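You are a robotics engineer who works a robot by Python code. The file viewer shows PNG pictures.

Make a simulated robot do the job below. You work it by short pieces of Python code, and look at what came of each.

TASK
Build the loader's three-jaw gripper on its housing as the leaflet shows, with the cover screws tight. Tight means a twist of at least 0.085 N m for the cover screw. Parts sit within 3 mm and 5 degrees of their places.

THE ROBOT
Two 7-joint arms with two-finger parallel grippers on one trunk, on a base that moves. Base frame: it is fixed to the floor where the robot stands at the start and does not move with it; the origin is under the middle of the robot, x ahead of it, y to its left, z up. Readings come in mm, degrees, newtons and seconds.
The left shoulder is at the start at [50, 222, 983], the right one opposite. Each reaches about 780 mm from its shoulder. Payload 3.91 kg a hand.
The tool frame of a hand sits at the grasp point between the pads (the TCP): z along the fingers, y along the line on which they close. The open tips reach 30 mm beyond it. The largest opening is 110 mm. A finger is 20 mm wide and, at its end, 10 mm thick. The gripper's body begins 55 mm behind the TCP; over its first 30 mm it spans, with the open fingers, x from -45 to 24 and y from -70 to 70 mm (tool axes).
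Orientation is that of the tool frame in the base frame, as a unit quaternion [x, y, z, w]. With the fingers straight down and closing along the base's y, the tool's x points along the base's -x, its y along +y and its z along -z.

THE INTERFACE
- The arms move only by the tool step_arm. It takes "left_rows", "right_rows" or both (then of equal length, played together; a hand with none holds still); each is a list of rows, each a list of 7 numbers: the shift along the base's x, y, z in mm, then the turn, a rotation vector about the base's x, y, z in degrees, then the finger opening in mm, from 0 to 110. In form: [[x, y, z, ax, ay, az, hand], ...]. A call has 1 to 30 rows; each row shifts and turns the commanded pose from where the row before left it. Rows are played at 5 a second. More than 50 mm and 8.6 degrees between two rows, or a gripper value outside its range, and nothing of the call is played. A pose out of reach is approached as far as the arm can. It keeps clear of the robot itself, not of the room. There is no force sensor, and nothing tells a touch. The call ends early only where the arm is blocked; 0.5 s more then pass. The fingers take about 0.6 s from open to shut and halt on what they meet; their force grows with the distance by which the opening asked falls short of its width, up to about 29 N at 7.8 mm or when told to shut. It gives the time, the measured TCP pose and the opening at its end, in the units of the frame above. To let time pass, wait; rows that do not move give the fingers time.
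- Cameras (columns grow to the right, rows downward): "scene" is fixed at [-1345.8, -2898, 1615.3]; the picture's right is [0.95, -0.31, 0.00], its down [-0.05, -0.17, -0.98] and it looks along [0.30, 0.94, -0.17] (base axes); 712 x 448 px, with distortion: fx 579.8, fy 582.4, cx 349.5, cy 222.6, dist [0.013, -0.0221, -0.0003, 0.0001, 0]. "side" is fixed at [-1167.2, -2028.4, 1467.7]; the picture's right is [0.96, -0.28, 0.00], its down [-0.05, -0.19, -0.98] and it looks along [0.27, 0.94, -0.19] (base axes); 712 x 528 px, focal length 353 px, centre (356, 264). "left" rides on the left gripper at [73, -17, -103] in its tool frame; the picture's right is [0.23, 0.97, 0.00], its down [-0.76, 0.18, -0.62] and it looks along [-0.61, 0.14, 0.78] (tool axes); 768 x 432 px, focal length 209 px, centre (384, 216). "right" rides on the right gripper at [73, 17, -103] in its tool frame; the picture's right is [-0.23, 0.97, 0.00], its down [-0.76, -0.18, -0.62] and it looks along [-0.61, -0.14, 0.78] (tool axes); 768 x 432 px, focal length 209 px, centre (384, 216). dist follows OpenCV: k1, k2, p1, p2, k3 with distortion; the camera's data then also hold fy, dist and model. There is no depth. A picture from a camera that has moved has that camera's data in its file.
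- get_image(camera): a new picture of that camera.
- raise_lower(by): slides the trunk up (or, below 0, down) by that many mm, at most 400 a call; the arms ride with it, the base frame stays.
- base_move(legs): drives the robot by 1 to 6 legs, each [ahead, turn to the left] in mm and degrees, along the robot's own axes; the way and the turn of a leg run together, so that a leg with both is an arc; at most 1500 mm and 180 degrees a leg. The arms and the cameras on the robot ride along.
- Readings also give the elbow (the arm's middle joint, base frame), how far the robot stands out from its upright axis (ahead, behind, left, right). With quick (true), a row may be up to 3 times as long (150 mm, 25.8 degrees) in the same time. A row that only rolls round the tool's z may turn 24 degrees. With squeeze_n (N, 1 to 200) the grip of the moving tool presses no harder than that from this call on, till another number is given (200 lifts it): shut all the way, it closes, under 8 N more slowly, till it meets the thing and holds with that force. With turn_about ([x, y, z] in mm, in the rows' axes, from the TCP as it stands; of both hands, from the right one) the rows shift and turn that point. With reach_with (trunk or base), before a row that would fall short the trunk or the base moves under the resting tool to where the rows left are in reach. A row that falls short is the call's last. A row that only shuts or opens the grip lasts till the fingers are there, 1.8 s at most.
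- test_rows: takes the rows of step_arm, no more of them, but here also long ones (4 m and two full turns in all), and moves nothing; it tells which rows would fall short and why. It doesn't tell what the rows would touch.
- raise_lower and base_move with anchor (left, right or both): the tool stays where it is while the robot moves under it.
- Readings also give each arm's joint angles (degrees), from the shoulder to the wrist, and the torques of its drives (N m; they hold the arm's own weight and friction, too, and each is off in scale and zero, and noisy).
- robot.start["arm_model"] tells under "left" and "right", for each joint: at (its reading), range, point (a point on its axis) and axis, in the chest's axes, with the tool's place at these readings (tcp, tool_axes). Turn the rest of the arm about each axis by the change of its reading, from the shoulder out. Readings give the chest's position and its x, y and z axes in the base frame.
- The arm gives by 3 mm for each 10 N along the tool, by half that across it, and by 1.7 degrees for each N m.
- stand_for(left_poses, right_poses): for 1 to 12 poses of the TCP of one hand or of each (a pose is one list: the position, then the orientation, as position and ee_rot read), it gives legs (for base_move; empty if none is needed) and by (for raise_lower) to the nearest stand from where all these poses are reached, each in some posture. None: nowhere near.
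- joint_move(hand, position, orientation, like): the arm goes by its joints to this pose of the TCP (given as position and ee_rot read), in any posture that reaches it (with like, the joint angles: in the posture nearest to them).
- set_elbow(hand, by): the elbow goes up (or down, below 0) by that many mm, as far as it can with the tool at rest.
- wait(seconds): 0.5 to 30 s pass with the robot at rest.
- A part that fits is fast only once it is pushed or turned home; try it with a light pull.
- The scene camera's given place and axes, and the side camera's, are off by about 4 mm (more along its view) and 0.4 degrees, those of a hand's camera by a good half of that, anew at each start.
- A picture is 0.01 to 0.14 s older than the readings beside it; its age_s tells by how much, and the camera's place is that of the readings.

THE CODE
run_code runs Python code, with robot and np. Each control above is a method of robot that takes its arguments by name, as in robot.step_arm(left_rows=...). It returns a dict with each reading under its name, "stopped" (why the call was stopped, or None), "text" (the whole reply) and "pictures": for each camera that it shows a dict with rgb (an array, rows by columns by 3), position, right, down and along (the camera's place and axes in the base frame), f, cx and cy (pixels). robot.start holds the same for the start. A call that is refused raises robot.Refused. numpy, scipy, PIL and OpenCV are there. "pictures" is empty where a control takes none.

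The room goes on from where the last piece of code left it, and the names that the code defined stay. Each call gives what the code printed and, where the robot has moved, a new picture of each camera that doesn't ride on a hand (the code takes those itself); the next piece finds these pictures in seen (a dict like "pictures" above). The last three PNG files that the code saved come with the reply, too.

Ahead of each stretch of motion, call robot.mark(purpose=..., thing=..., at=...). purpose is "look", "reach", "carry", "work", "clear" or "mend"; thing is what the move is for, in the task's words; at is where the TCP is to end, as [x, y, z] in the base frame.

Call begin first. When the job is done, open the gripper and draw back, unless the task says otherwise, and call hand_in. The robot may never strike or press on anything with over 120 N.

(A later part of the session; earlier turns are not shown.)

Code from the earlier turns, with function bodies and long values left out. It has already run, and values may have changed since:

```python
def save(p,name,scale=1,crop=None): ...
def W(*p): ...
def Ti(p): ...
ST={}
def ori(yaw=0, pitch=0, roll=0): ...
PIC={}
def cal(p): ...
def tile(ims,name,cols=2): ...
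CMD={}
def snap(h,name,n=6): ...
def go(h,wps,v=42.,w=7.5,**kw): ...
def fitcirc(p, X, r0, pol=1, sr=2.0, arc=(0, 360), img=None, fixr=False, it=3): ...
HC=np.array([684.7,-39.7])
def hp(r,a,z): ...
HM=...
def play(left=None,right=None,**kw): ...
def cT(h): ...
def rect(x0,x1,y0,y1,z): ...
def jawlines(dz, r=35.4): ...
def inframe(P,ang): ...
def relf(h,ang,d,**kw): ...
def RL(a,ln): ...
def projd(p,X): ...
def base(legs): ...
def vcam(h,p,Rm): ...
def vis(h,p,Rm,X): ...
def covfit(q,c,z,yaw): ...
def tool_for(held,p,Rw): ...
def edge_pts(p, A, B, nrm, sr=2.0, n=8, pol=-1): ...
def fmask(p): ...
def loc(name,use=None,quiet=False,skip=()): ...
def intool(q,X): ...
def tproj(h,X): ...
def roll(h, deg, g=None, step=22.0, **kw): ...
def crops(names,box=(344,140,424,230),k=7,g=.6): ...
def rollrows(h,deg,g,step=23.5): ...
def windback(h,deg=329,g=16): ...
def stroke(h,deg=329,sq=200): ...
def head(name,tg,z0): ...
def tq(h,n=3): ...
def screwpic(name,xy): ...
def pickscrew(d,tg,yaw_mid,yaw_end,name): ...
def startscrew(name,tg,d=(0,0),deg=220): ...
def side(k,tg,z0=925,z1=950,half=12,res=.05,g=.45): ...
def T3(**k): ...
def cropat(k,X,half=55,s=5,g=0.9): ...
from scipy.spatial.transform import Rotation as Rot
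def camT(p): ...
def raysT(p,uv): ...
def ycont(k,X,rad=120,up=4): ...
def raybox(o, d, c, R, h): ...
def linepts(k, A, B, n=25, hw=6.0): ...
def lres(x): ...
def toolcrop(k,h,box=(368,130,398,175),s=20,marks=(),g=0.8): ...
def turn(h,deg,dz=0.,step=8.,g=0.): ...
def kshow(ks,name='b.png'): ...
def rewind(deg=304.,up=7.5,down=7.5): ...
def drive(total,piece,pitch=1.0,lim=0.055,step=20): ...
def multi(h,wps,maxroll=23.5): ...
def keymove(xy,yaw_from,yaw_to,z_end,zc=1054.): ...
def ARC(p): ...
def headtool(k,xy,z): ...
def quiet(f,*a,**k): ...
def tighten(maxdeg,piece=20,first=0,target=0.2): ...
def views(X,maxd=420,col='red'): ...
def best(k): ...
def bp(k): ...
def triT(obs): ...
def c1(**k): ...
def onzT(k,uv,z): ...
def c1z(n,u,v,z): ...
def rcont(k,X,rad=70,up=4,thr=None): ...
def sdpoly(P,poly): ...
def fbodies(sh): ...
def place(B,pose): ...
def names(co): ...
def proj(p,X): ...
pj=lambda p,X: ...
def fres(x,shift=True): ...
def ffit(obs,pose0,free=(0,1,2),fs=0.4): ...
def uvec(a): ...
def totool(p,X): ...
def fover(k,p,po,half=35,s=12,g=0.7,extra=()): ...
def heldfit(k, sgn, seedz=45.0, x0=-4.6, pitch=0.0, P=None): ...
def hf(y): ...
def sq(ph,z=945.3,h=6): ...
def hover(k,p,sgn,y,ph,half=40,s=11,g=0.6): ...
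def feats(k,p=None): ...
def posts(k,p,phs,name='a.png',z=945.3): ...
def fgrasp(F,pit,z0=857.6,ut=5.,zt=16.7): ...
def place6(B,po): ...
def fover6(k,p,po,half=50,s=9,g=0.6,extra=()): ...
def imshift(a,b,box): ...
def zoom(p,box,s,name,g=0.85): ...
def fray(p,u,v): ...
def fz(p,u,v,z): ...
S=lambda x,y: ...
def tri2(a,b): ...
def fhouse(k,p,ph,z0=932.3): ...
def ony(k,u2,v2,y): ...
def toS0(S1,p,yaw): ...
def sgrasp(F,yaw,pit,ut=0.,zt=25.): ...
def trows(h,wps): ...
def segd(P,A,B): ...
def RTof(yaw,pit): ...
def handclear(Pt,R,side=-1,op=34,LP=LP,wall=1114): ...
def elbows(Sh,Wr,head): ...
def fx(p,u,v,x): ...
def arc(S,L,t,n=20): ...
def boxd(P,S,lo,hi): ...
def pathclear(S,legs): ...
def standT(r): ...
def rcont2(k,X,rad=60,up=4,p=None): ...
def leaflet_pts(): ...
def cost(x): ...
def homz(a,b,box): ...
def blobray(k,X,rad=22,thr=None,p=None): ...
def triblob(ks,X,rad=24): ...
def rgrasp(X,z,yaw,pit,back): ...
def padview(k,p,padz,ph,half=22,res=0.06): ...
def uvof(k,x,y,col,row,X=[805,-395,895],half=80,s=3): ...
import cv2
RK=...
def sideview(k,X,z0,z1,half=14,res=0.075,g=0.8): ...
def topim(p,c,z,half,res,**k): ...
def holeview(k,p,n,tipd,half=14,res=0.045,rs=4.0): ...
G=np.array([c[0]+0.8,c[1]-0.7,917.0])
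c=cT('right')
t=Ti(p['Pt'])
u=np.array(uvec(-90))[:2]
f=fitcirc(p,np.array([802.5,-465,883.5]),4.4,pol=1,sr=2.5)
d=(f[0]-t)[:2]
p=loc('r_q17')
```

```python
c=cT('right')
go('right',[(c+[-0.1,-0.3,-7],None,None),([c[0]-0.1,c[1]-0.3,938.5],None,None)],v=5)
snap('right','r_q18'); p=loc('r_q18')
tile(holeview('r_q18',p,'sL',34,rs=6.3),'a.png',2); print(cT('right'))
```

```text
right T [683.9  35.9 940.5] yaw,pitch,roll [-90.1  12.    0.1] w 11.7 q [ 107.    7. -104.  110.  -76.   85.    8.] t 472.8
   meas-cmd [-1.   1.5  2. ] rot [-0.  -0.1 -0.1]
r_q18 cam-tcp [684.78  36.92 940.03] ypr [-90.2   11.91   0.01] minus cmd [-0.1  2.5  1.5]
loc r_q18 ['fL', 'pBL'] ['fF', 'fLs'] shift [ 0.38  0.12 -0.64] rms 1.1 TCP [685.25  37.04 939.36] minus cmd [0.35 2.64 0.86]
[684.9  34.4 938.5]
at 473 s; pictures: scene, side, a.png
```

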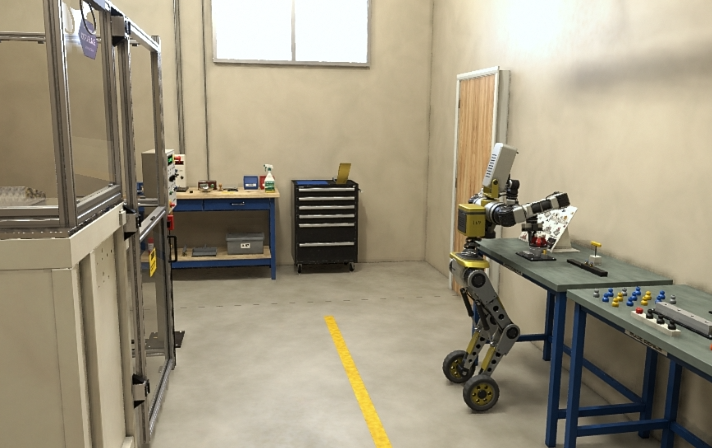

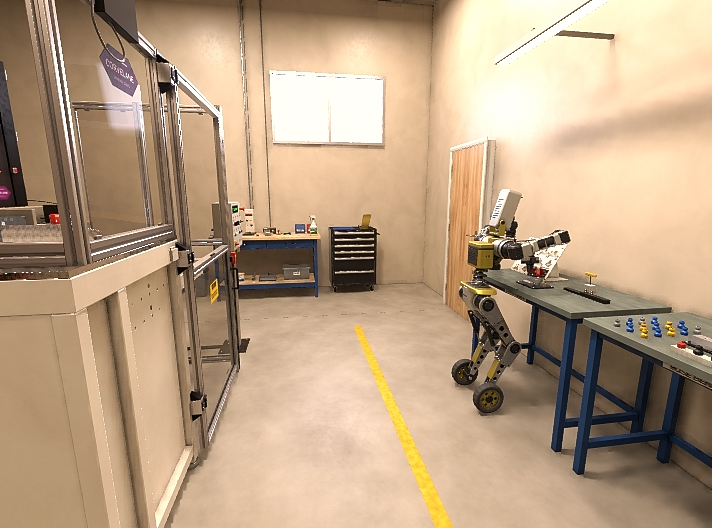

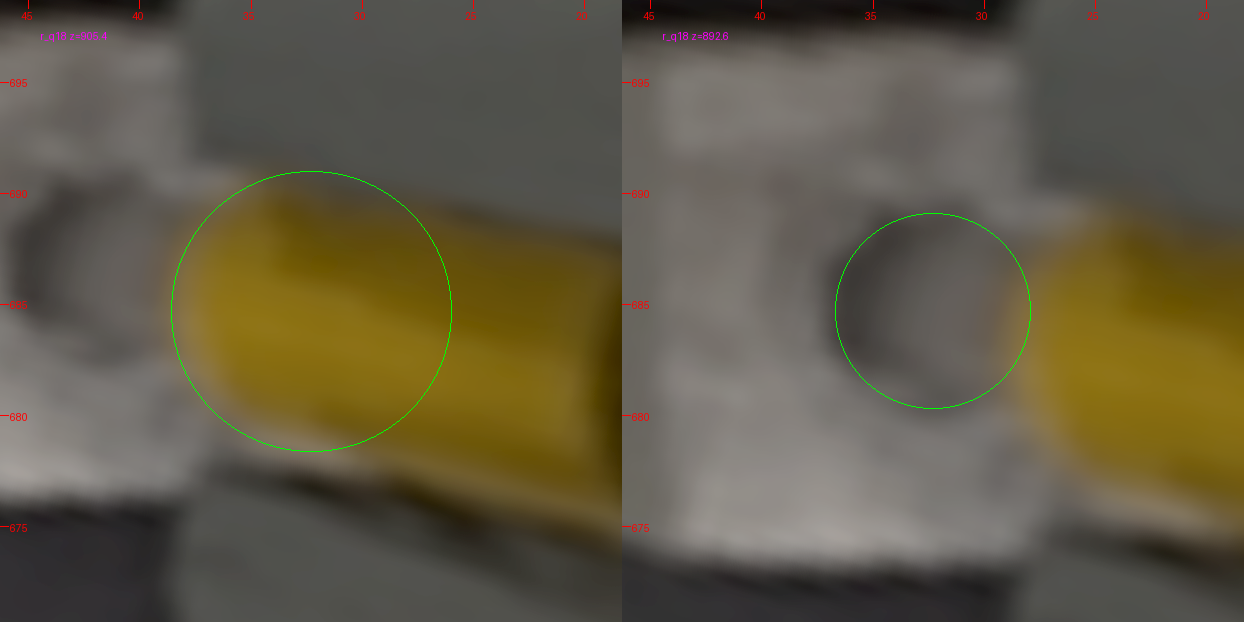

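```python
c=cT('right')
robot.mark(purpose='work',thing='press the sensor home',at=list(W(c[0],c[1],927)))
go('right',[([c[0],c[1],925.5],None,None)],v=3)
snap('right','r_q19'); p=loc('r_q19')
if Ti(p['Pt'])[2]<930:
    go('right',[([c[0],c[1],920],None,None)],v=2.8)
    snap('right','r_q20'); p=loc('r_q20')
    tile(holeview('r_q20',p,'sL',34,rs=6.3),'a.png',2); save(PIC['r_q20'],'b.png',2)
```

```text
right T [684.   36.5 927.5] yaw,pitch,roll [-90.1  12.   -0. ] w 11.7 q [ 106.    7. -105.  110.  -77.   84.    8.] t 474.3
   meas-cmd [-0.9  2.1  2. ] rot [-0.   0.  -0.1]
r_q19 cam-tcp [684.    36.33 928.19] ypr [-90.21  11.93  -0.12] minus cmd [-0.9  1.9  2.7]
loc r_q19 ['pFL'] ['fLs'] shift [ 1.81  1.26 -0.17] rms 0.29 TCP [685.81  37.6  928.  ] minus cmd [0.91 3.2  2.5 ]
right T [683.9  36.6 927.4] yaw,pitch,roll [-90.1  12.    0.1] w 11.7 q [ 106.    7. -105.  110.  -77.   84.    8.] t 475.0
   meas-cmd [-1.   2.2  7.4] rot [-0.  -0.1 -0.1]
r_q20 cam-tcp [683.9   36.36 928.09] ypr [-90.27  12.02   0.06] minus cmd [-1.   2.   8.1]
loc r_q20 ['fL', 'pFL'] ['fLs'] shift [ 1.28  0.9  -0.65] rms 0.42 TCP [685.19  37.29 927.4 ] minus cmd [0.29 2.89 7.4 ]
at 475 s; pictures: scene, side, a.png, b.png
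```

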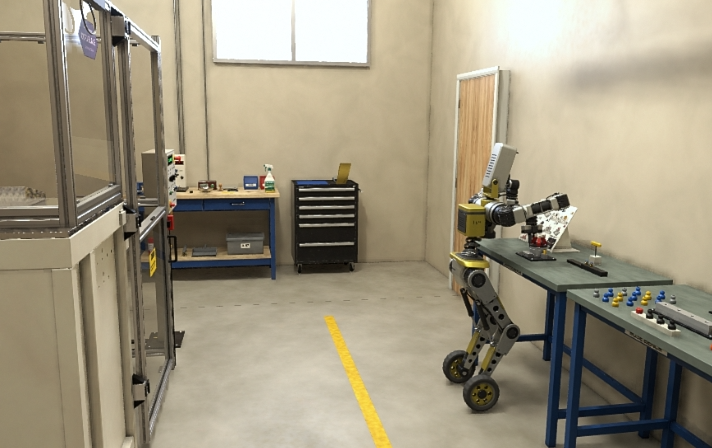

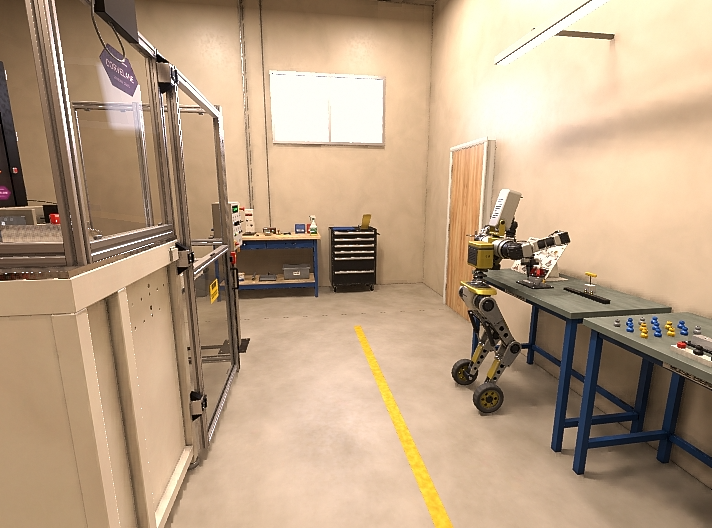

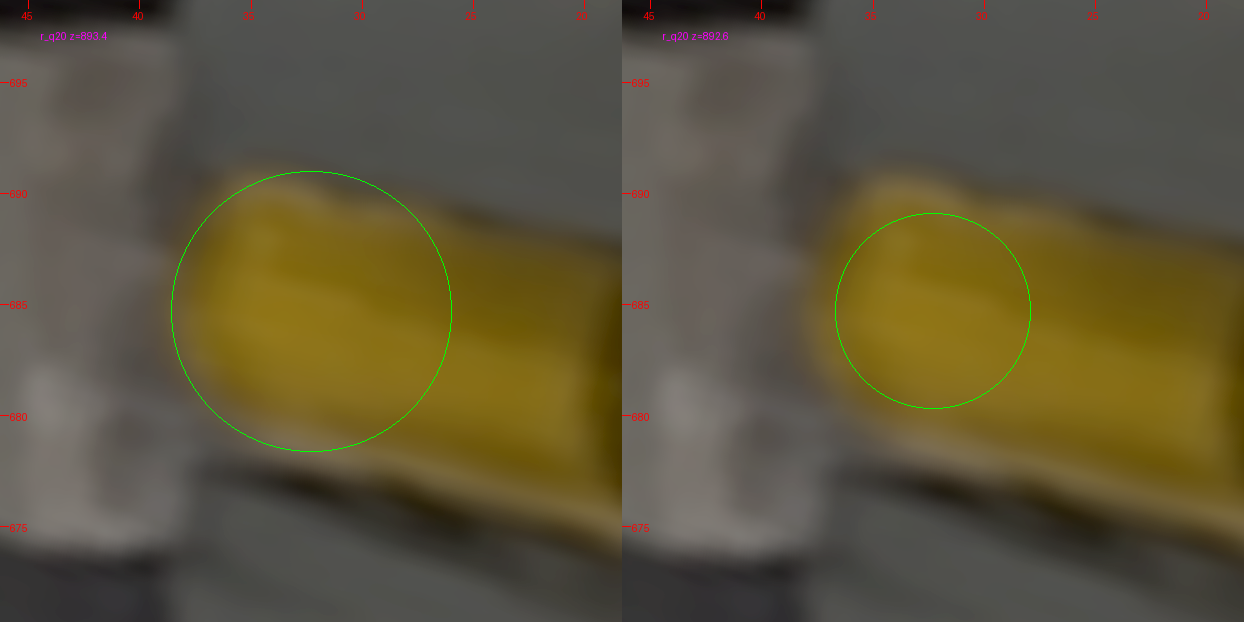

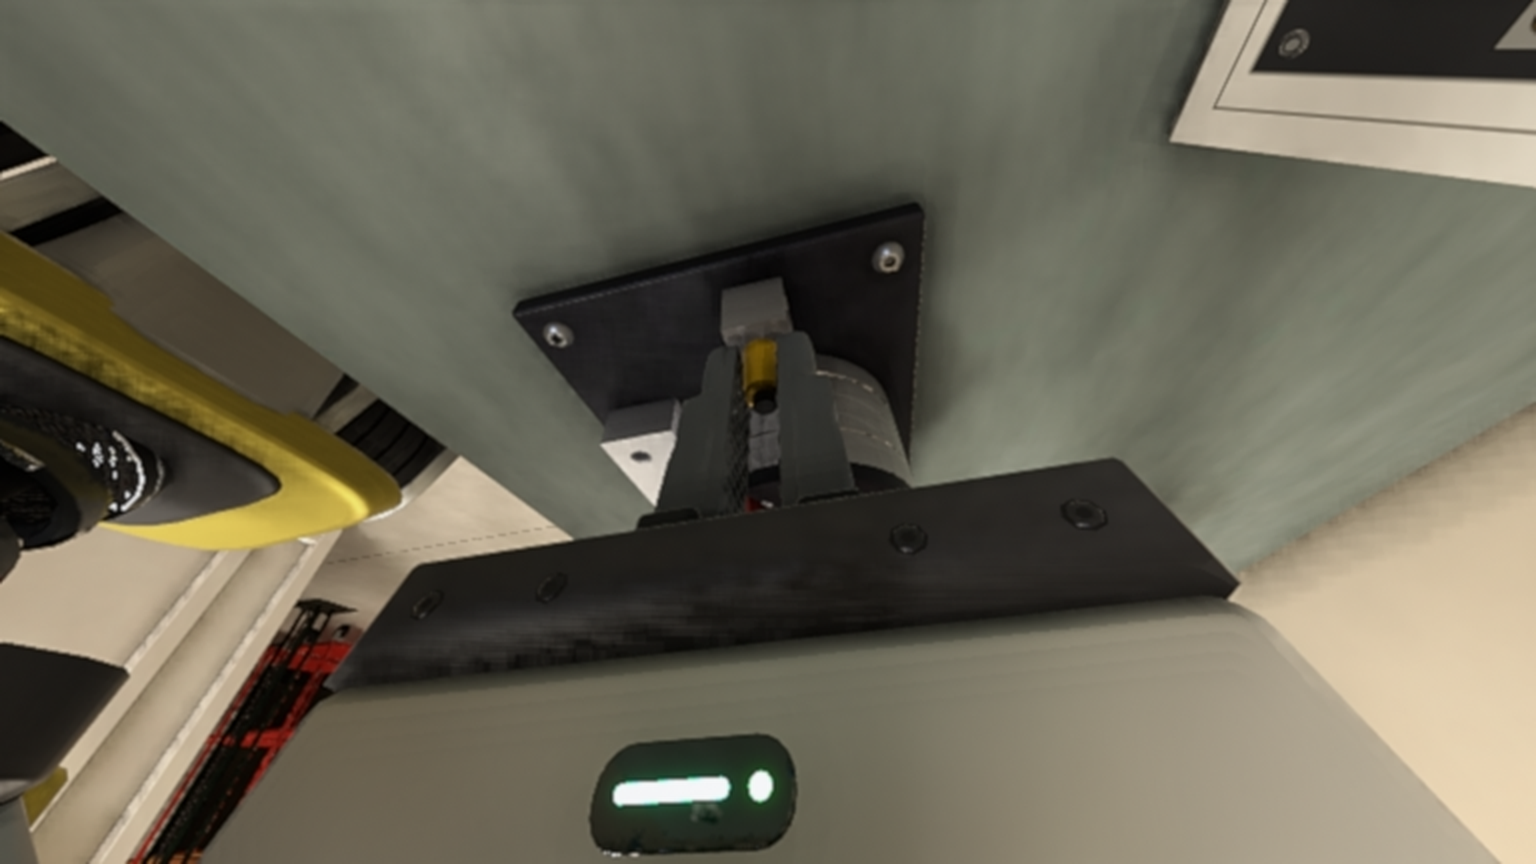

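```python
c=cT('right')
robot.mark(purpose='work',thing='light pull on the sensor',at=list(W(c[0],c[1],929)))
go('right',[([c[0],c[1],928.9],None,None)],v=5)
snap('right','r_q21'); p=loc('r_q21')
print('shift of plate in picture',imshift('r_q20','r_q21',(265,150,300,185)),imshift('r_q20','r_q21',(425,110,460,145)))
for k in('r_q12','r_q5'):
    print(k,fitcirc(cal(k),np.array([*HC[:2],930.7]),56,pol=1,sr=4))
RK['F1']=np.array([802.8,-329.6,903.8]); RK['F2']=np.array([802.8,-374.6,903.8])
def fg(X,z,yaw=0,pit=6): return rgrasp(X,z,yaw,pit,25.3)-3*np.array([*uvec(yaw)[:2],0])
G=fg(RK['F1'],891); print(G)
H1=fg(HM['fL'][0],896); H2=fg(HM['fR'][0],896); print(H1,H2)
print(trows('right',[([c[0],c[1]+3,1040],None,26),([720,-150,1040],ori(-50,8),None),(G+[0,0,60],ori(0,6),None),(G,None,None),(G+[0,0,70],None,None),([606,-150,990],None,None),(H1+[0,0,50],None,None),(H1-[0,0,8],None,None),(H1+[0,0,50],None,None),(H2+[0,0,50],None,None),(H2-[0,0,8],None,None)]))
topim(cal('r_q12'),[650,-40],888.6,60,0.15).save('a.png')
topim(cal('l_p11'),[635,-40],888.6,50,0.12).save('b.png')
```

```text
right T [684.   36.5 927.5] yaw,pitch,roll [-90.1  12.   -0.1] w 11.7 q [ 106.    7. -105.  110.  -77.   84.    8.] t 475.8
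   meas-cmd [-0.9  2.1 -1.4] rot [ 0.   0.1 -0.1]
r_q21 cam-tcp [684.    36.36 928.16] ypr [-90.2   11.9   -0.13] minus cmd [-0.9  2.  -0.7]
loc r_q21 ['pBL'] ['fLs'] shift [0.71 2.41 0.56] rms 0.3 TCP [684.77  38.75 928.73] minus cmd [-0.13  4.35 -0.17]
shift of plate in picture [ 0.18 -0.16] [0.03 0.14]
r_q12 (array([684.36, -38.41, 930.7 ]), np.float64(52.794398382556956), 0.16666666666666666, 3.3513881275923296)
r_q5 (array([683.16, -40.88, 930.7 ]), np.float64(55.75972925308347), 0.1875, 2.4767286936108333)
[ 797.16 -329.6   916.16]
[609.06 -17.6  921.16] [609.06 -61.8  921.16]
right hand would fall short: row 5 (row 5: joint 4 at its end (1 is at the shoulder); short by 19.0 mm and 0.0 degrees; the last pose is in reach with the trunk moved by 50.0 mm; with reach_with the robot looks for a place from which the rows are in reach)
at 476 s; pictures: scene, side, a.png, b.png
```

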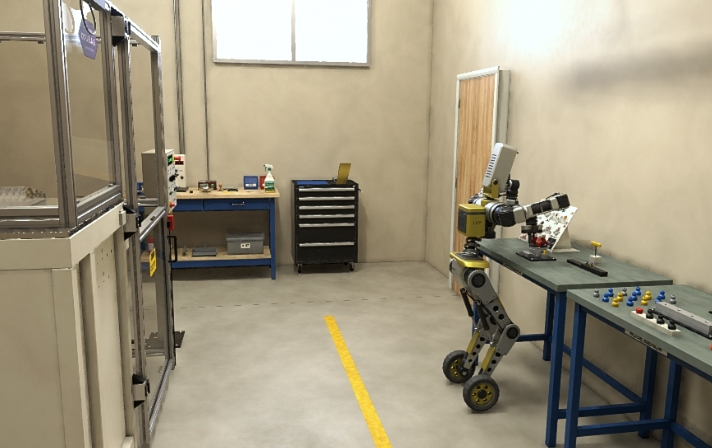

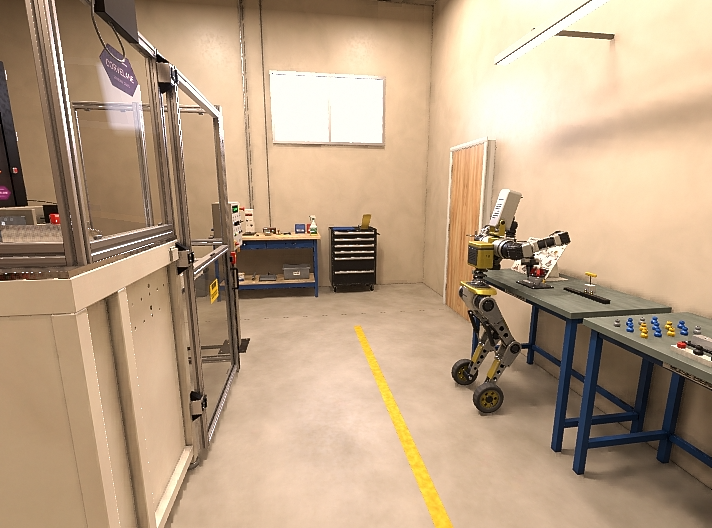

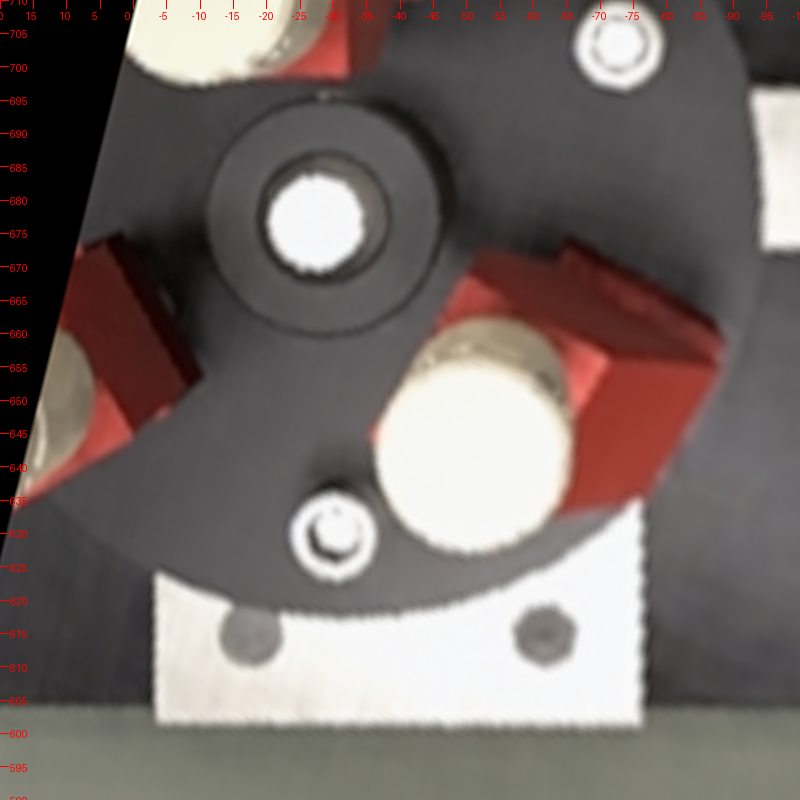

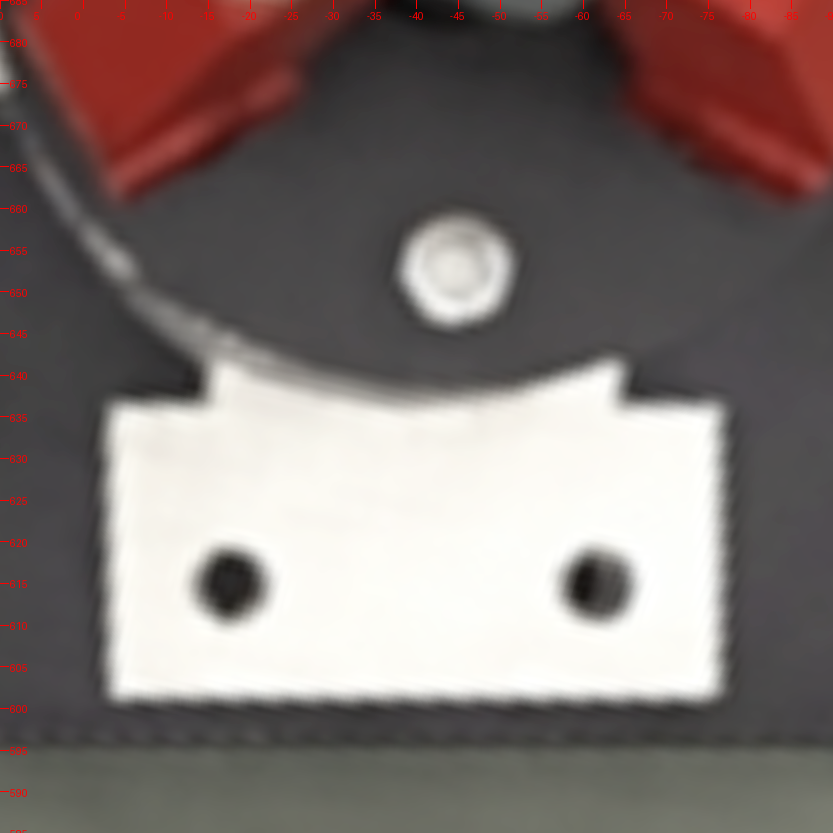

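```python
c=cT('right')
def fg(X,z,yaw=0,pit=6): return rgrasp(X,z,yaw,pit,25.3)
G=fg(RK['F1'],891); H1=fg(HM['fL'][0],896); H2=fg(HM['fR'][0],896)
wps=[([c[0],c[1]+2,985],None,26),([c[0]+5,c[1]-5,1040],None,26),([735,-150,1040],ori(-45,9),28),(G+[-5,10,75],ori(0,6),28),(G+[1.5,-2,42],None,28)]
t=trows('right',wps+[(G,None,None),(G+[0,0,70],None,None),([700,-200,990],None,None),([611,-95,985],None,None),(H1+[0,0,45],None,None),(H1-[0,0,8],None,None),(H1+[0,0,50],None,None),(H2+[0,0,50],None,None),(H2-[0,0,8],None,None)]); print(t)
if 'every row' in t:
    robot.mark(purpose='clear',thing='sensor',at=list(W(c[0],c[1],985)))
    play(right=[[0,0,0,0,0,0,24]])
    snap('right','r_q22'); print('rebound',imshift('r_q21','r_q22',(265,150,300,185)),imshift('r_q21','r_q22',(425,110,460,145)))
    go('right',wps[:1],v=22)
    snap('right','r_q23'); p=loc('r_q23')
    robot.mark(purpose='reach',thing='fitting',at=list(W(*G)))
    go('right',wps[1:])
    snap('right','r_q24'); save(PIC['r_q24'],'b.png',2)
    tile([cropat('r_q23',HM['sL'][0],35,9),cropat('r_q24',RK['F1'],35,9)],'a.png',2)
```

```text
right hand would fall short: row 5 (row 5: joint 4 at its end (1 is at the shoulder); short by 13.0 mm and 0.0 degrees; the last pose is in reach with the trunk moved by 50.0 mm; with reach_with the robot looks for a place from which the rows are in reach)
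at 476 s; pictures: scene, side
```

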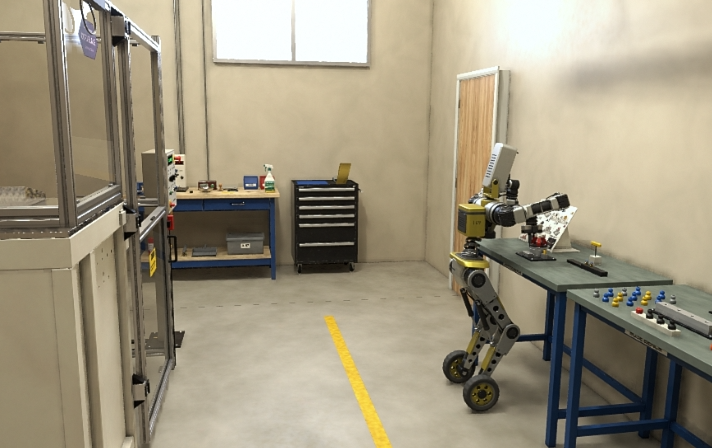

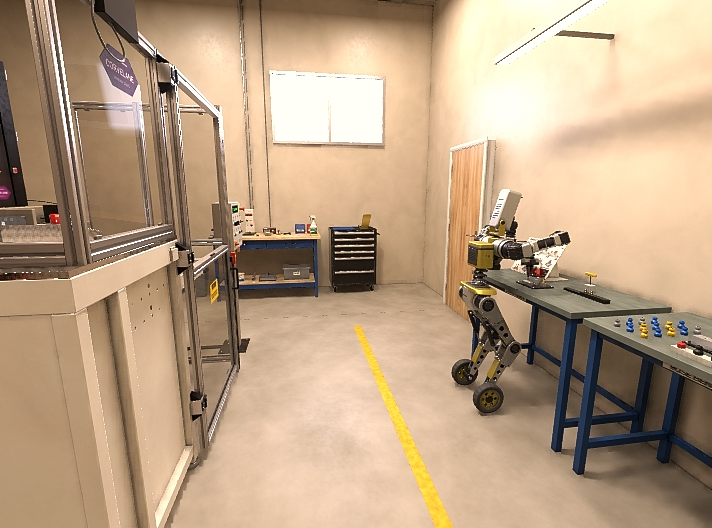

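```python
def twp(h,wps):
    P,Rm=CMD[h][0].copy(),CMD[h][1].copy(); rows=[]
    for p_,r_,g in wps:
        p_=np.array(W(p_)); r_=Rm if r_ is None else r_
        rows.append([*map(float,p_-P),*map(float,np.degrees(Rot.from_matrix(r_@Rm.T).as_rotvec())),20.]); P,Rm=p_,r_
    return robot.test_rows(**{h+'_rows':rows})['text'][:170]
for yaw,pit in((0,6),(0,0),(0,-4),(0,-8)):
    for nm in('fL','fR'):
        H=fg(HM[nm][0],896,yaw,pit)
        print(yaw,pit,nm,twp('right',[([685,35,1040],None,None),([720,-100,1040],ori(yaw,pit),None),([H[0],H[1],1040],None,None),(H+[0,0,45],None,None),(H-[0,0,8],None,None)]))
print([ (j['range']) for j in robot.start['arm_model']['right']['joints']] if 'joints' in robot.start['arm_model']['right'] else robot.start['arm_model']['right'])
```

```text
0 6 fL every row is in reach
0 6 fR right hand would fall short: row 4, 5 (row 4: joint 4 at its end (1 is at the shoulder); short by 25.0 mm and 0.0 degrees; the last pose is in reach with the trunk moved 
0 0 fL every row is in reach
0 0 fR every row is in reach
0 -4 fL every row is in reach
0 -4 fR every row is in reach
0 -8 fL every row is in reach
0 -8 fR every row is in reach
{'at': [2.15, 146.11, 32.96, 83.52, -29.64, 115.16, -154.64], 'range': [[-66.0, 170.0], [-23.0, 147.0], [-147.0, 147.0], [2.0, 144.0], [-164.0, 164.0], [-115.0, 115.0], [-172.0, 172.0]], 'point': [[50.0, -157.8, 0.0], [50.0, -222.2, 0.0], [47.2, -272.0, 74.1], [57.3, -379.2, 253.6], [130.2, -355.7, 308.5], [290.5, -280.2, 392.0], [290.5, -280.2, 337.0]], 'axis': [[0.0, -1.0, 0.0], [-0.9993, 0.0, -0.0375], [-0.0311, -0.5576, 0.8295], [-0.5611, 0.6965, 0.4472], [0.8183, 0.3858, 0.426], [-0.4263, 0.9046, -0.0003], [0.001, 0.0002, -1.0]], 'slides': [False, False, False, False, False, False, False], 'tcp': [290.7, -280.1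, 202.0], 'tool_axes': [[-0.9999970800128773, 0.0022000935315875146, -0.0009997770609831672], [0.0021998935324695195, 0.9999975600107601, 0.00020109940715154479], [0.001000217059042781, 0.00019889941685360228, -0.9999994800022933]]}
at 476 s; pictures: scene, side
```

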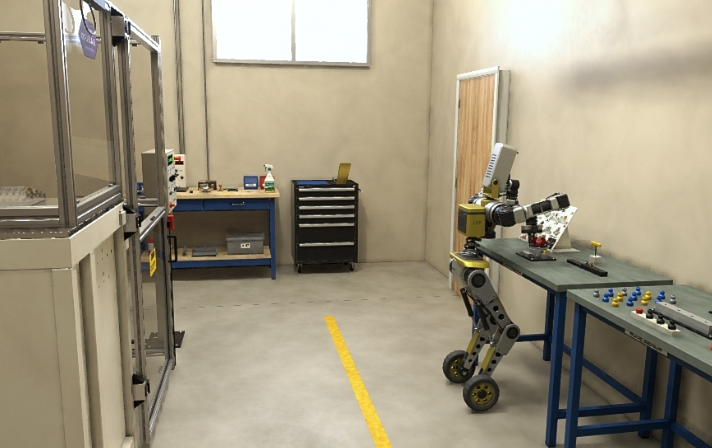

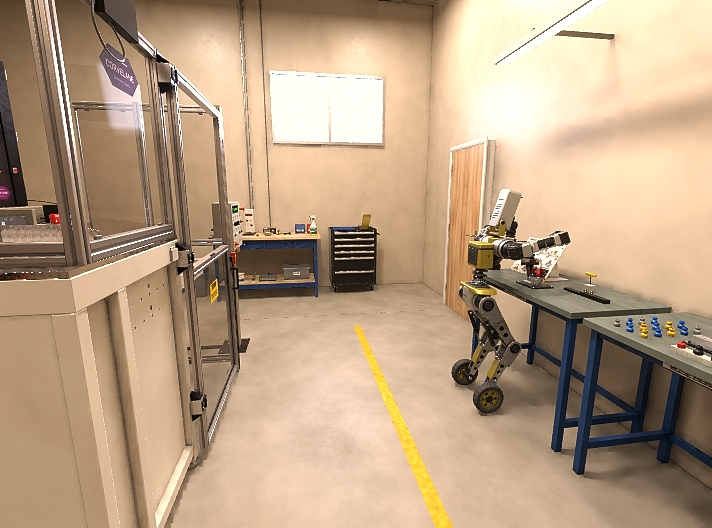

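```python
for pit in(2,3,4,5):
    H=fg(HM['fR'][0],896,0,pit)
    for dx in(0,-3,-6):
        print(pit,dx,twp('right',[([685,35,1040],None,None),([720,-100,1055],ori(0,pit),None),([H[0]+dx,H[1],1055],None,None),(H+[dx,0,45],None,None),(H+[dx,0,20],None,None),(H+[dx,0,0],None,None),(H+[dx,0,-8],None,None)])[:130])
print(ST['chest position'],Ti(np.array(ST['chest position'])))
```

```text
2 0 every row is in reach
2 -3 every row is in reach
2 -6 every row is in reach
3 0 every row is in reach
3 -3 every row is in reach
3 -6 right hand would fall short: row 4, 5, 6, 7 (row 4: joint 4 at its end (1 is at the shoulder); short by 9.0 mm and 0.0 degrees; th
4 0 right hand would fall short: row 5, 6 (row 5: joint 4 at its end (1 is at the shoulder); short by 17.0 mm and 0.0 degrees; the las
4 -3 right hand would fall short: row 4, 5, 6, 7 (row 4: joint 4 at its end (1 is at the shoulder); short by 12.0 mm and 0.0 degrees; t
4 -6 right hand would fall short: row 4, 5, 6, 7 (row 4: joint 4 at its end (1 is at the shoulder); short by 23.0 mm and 0.0 degrees; t
5 0 right hand would fall short: row 4, 5, 6, 7 (row 4: joint 4 at its end (1 is at the shoulder); short by 12.0 mm and 0.0 degrees; t
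5 -3 right hand would fall short: row 4, 5, 6, 7 (row 4: joint 4 at its end (1 is at the shoulder); short by 23.0 mm and 0.0 degrees; t
5 -6 right hand would fall short: row 4, 5, 6, 7 (row 4: joint 4 at its end (1 is at the shoulder); short by 32.0 mm and 0.0 degrees; t
[374.7, -5.3, 1119.4] [ 372.19   43.65 1119.4 ]
at 476 s; pictures: scene, side
```

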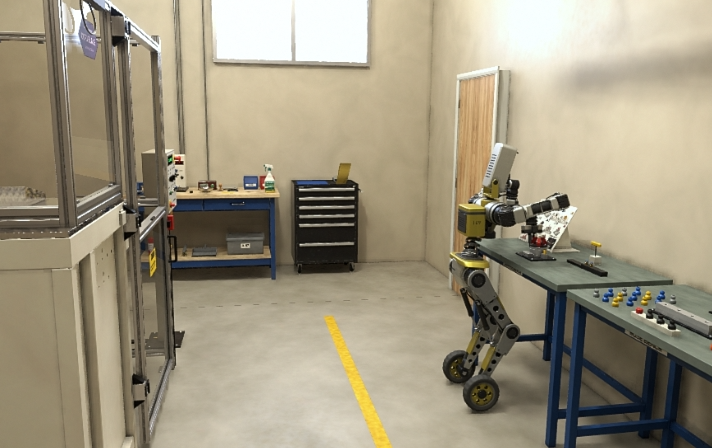

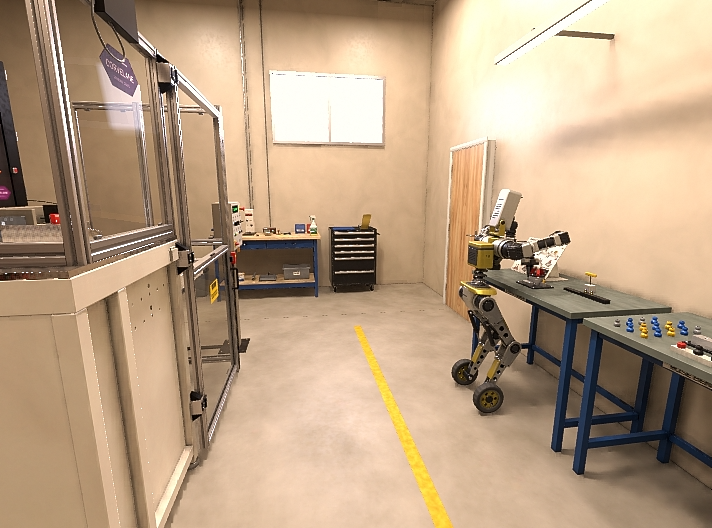

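```python
c=cT('right')
G=fg(RK['F1'],891,0,5); H1=fg(HM['fL'][0],896,0,5)
wps=[([c[0],c[1]+2,985],None,26),([c[0]+5,c[1]-2,1040],None,26),([735,-150,1040],ori(-45,9),28),(G+[-5,10,75],ori(0,5),28),(G+[1.5,-2,42],None,28)]
t=twp('right',wps+[(G,None,None),(G+[0,0,60],None,None),([735,-160,1055],None,None),([625,-25,1055],None,None),([H1[0],H1[1],1020],None,None),(H1+[0,0,45],None,None),(H1-[0,0,8],None,None)]); print(t)
if 'every row' in t:
    robot.mark(purpose='clear',thing='sensor',at=list(W(c[0],c[1],985)))
    play(right=[[0,0,0,0,0,0,24]])
    snap('right','r_q22'); print('rebound',imshift('r_q21','r_q22',(265,150,300,185)),imshift('r_q21','r_q22',(425,110,460,145)))
    go('right',wps[:1],v=22)
    snap('right','r_q23'); p=loc('r_q23')
    robot.mark(purpose='reach',thing='fitting',at=list(W(*G)))
    go('right',wps[1:])
    snap('right','r_q24'); save(PIC['r_q24'],'b.png',2)
    tile([cropat('r_q23',HM['sL'][0],35,9),cropat('r_q24',RK['F1'],35,9)],'a.png',2)
```

```text
every row is in reach
right T [684.9  35.5 930.4] yaw,pitch,roll [-90.1  12.   -0.1] w 23.6 q [ 106.    7. -105.  110.  -77.   84.    8.] t 476.5
   meas-cmd [0.  1.1 1.5] rot [ 0.   0.1 -0.1]
r_q22 cam-tcp [684.28  35.93 929.99] ypr [-90.28  11.91  -0.16] minus cmd [-0.6  1.5  1.1]
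rebound [-0.13 -1.95] [-1.94 -1.67]
right T [683.8  37.  988.2] yaw,pitch,roll [-90.2  11.9  -0. ] w 25.8 q [111.   8. -99. 109. -70.  90.   6.] t 477.7
   meas-cmd [-1.1  0.6  3.2] rot [ 0.1  0.  -0.2]
r_q23 cam-tcp [682.93  38.08 987.26] ypr [-90.29  11.81   0.03] minus cmd [-2.   1.7  2.3]
loc r_q23 ['fL', 'pFL', 'pBL'] ['fLs', 'sLb', 'sLf', 'sLo'] shift [ 1.    0.73 -0.52] rms 0.47 TCP [684.56  38.69 986.72] minus cmd [-0.34  2.29  1.72]
right T [ 802.3 -330.3  959.3] yaw,pitch,roll [-0.1  5.1 -0. ] w 26.9 q [  97.   72.  -94.  103.  -90.   88. -150.] t 481.3
   meas-cmd [0.2 1.3 1.1] rot [-0.  -0.1 -0.1]
r_q24 cam-tcp [ 802.15 -330.1   958.66] ypr [-0.12  5.11 -0.08] minus cmd [0.1 1.5 0.5]
at 481 s; pictures: scene, side, b.png, a.png
```

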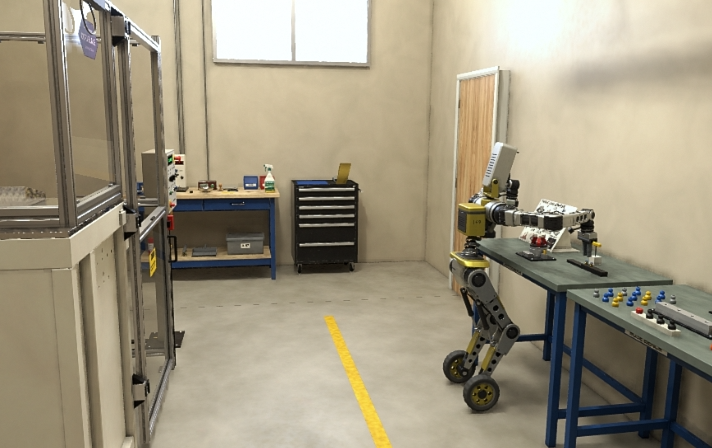

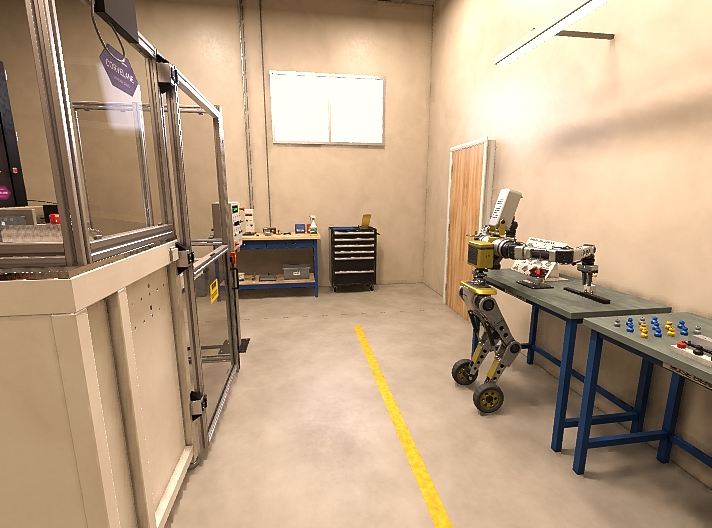

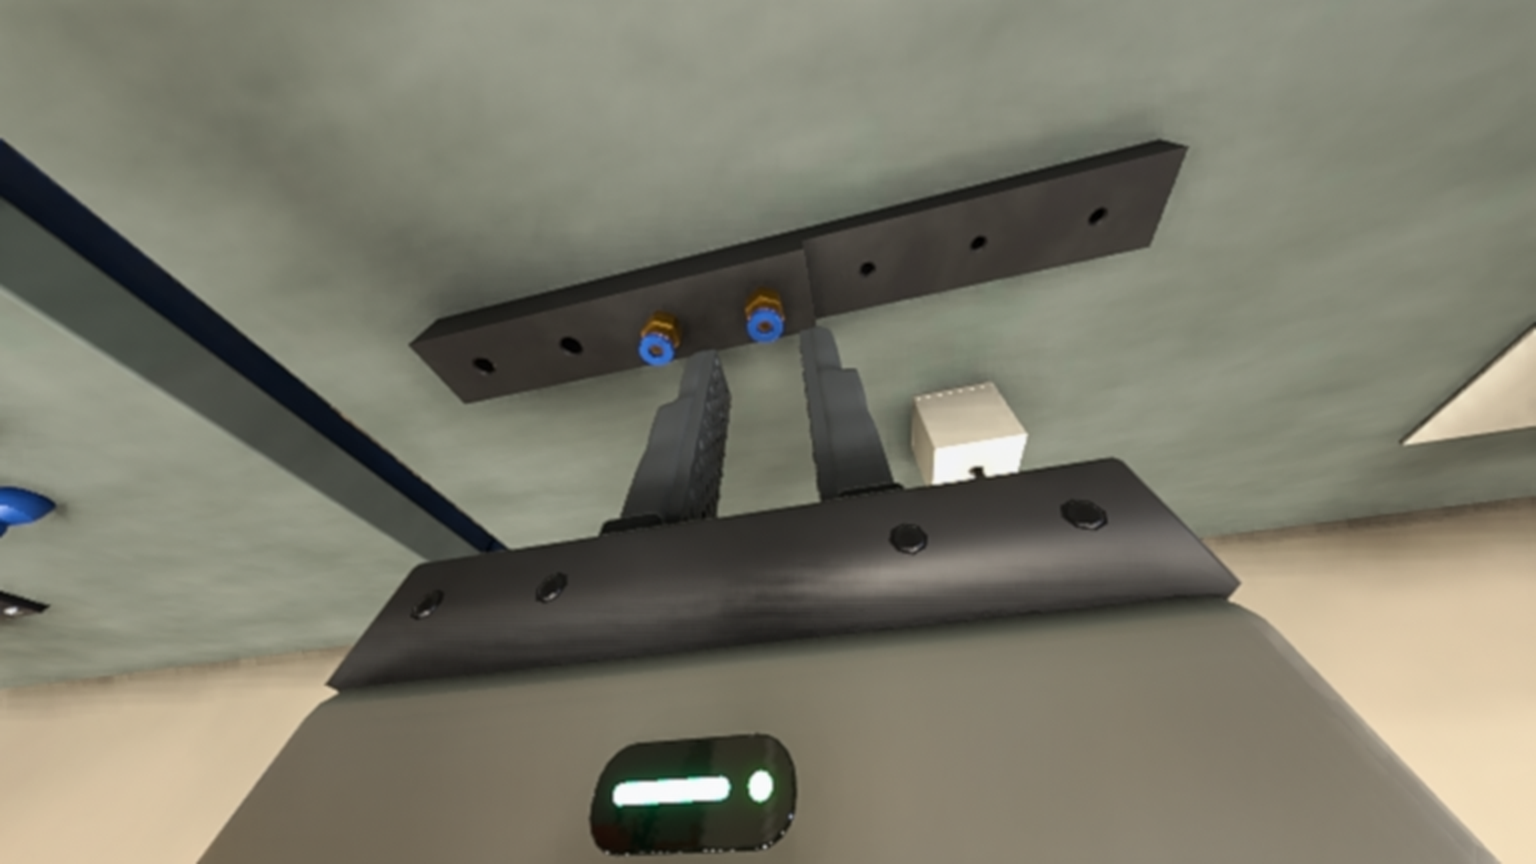

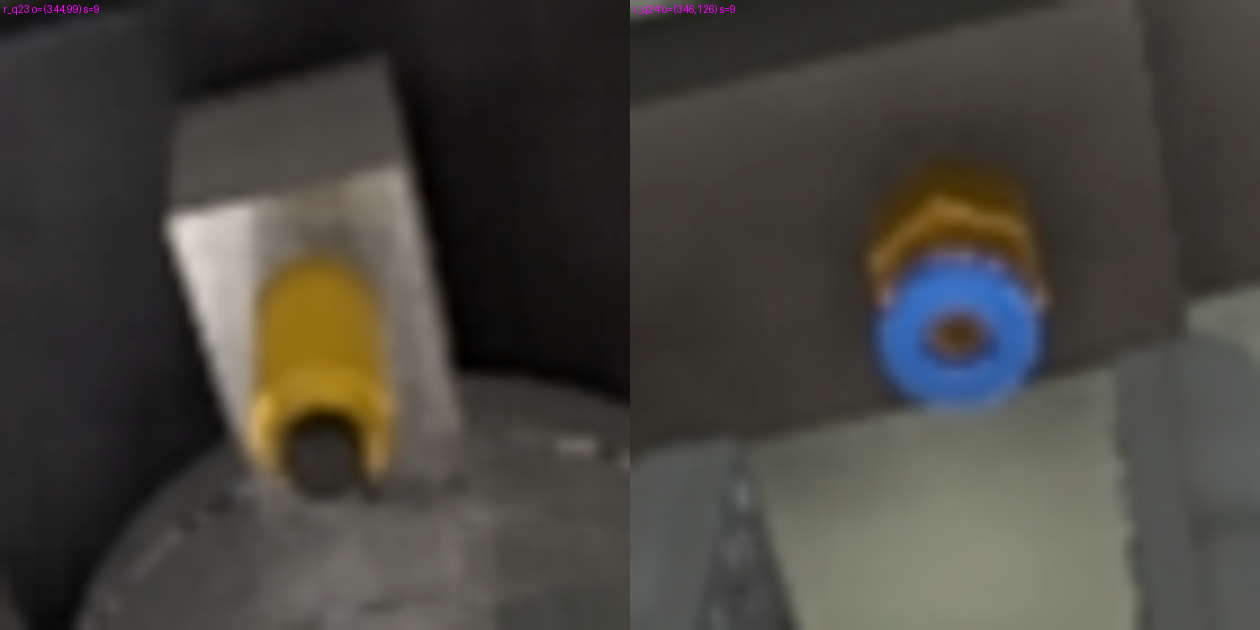

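```python
p=cal('r_q24'); t=Ti(p['Pt']); print(t)
for X in([803,-419.5,883.5],[803,-464.5,883.5]): print(fitcirc(p,np.array(X),4.4,pol=1,sr=2.5))
def bluec(k,X,z,half=12):
    p=cal(k); res=.1; im=np.array(topim(p,X[:2],z,half,res,gamma=1.0)).astype(float)
    m=((im[...,2]-im[...,0])>45).astype(np.uint8); m[:12]=0; m[:,:12]=0
    cs=cv2.findContours(m,cv2.RETR_EXTERNAL,cv2.CHAIN_APPROX_NONE)[0]; c_=max(cs,key=cv2.contourArea); (a,b),(w_,h_),_=cv2.fitEllipse(c_)
    return np.array([X[0]+half-b*res,X[1]+half-a*res,z]).round(2),round(w_*res,1),round(h_*res,1)
for n in('F1','F2'): print(n,bluec('r_q24',RK[n],903.3))
tile([topim(p,RK['F1'][:2],z,14,.05) for z in(883.5,894.5,904)],'a.png',3)
```

```text
[ 802.15 -330.1   958.66]
(array([ 804.41, -419.09,  883.5 ]), np.float64(4.216303633428834), 0.6458333333333334, 25.276018963891772)
(array([ 804.51, -463.87,  883.5 ]), np.float64(3.9348420653011162), 0.8333333333333333, 22.515268479064588)
F1 (array([ 805.08, -329.21,  903.3 ]), 14.1, 14.2)
F2 (array([ 805.23, -374.55,  903.3 ]), 14.1, 14.9)
at 481 s; pictures: a.png
```

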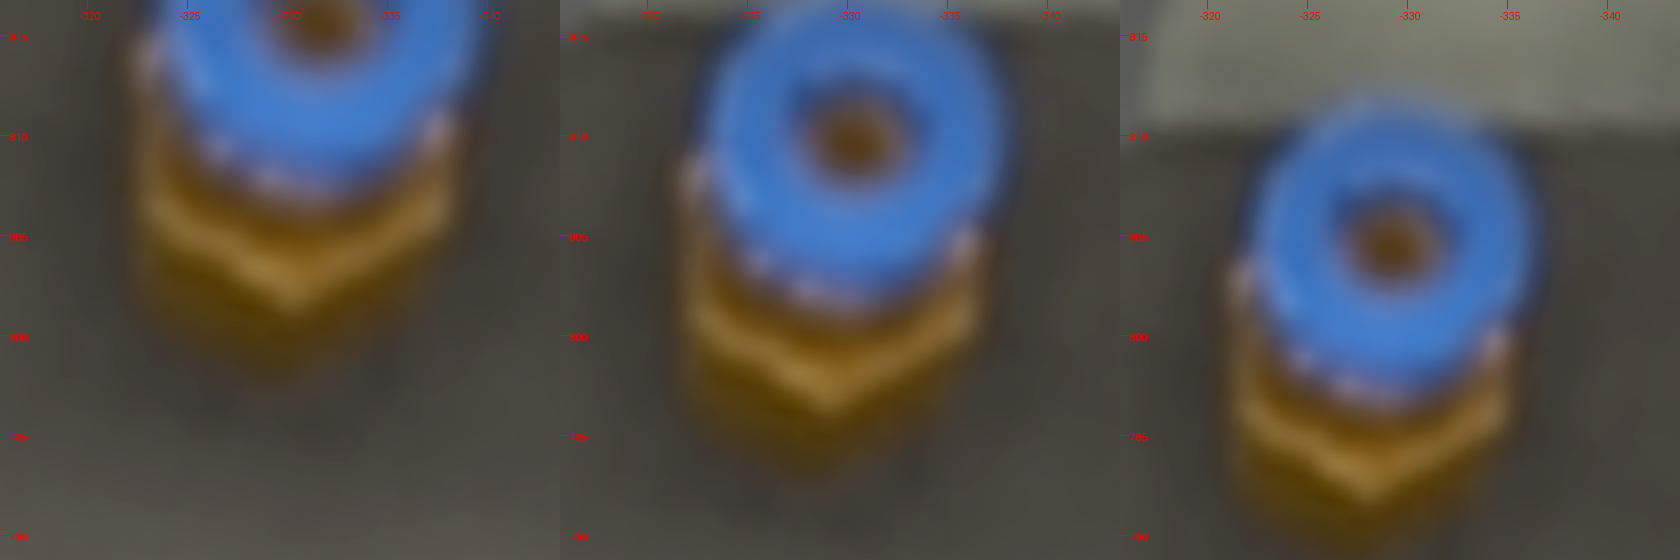

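```python
c=cT('right'); G=np.array([c[0],c[1]+0.9,915.3])
go('right',[(G+[0,0,24],None,26),(G,None,24)],v=14)
snap('right','r_q25'); p=cal('r_q25'); print(Ti(p['Pt']),bluec('r_q25',RK['F1']+[1.5,0,0],903.3))
tile([topim(p,RK['F1'][:2],z,16,.05) for z in(883.5,894.5,904)],'a.png',3)
```

```text
right T [ 802.1 -329.5  916.5] yaw,pitch,roll [-0.2  5.1 -0. ] w 25.2 q [  96.   72. -100.  103.  -92.   81. -149.] t 482.7
   meas-cmd [-0.   1.2  1.2] rot [-0.  -0.1 -0.2]
r_q25 cam-tcp [ 801.49 -329.17  916.87] ypr [-0.27  4.99  0.02] minus cmd [-0.6  1.5  1.6]
[ 801.49 -329.17  916.87] (array([ 804.06, -329.95,  903.3 ]), 13.0, 13.6)
at 483 s; pictures: scene, side, a.png
```

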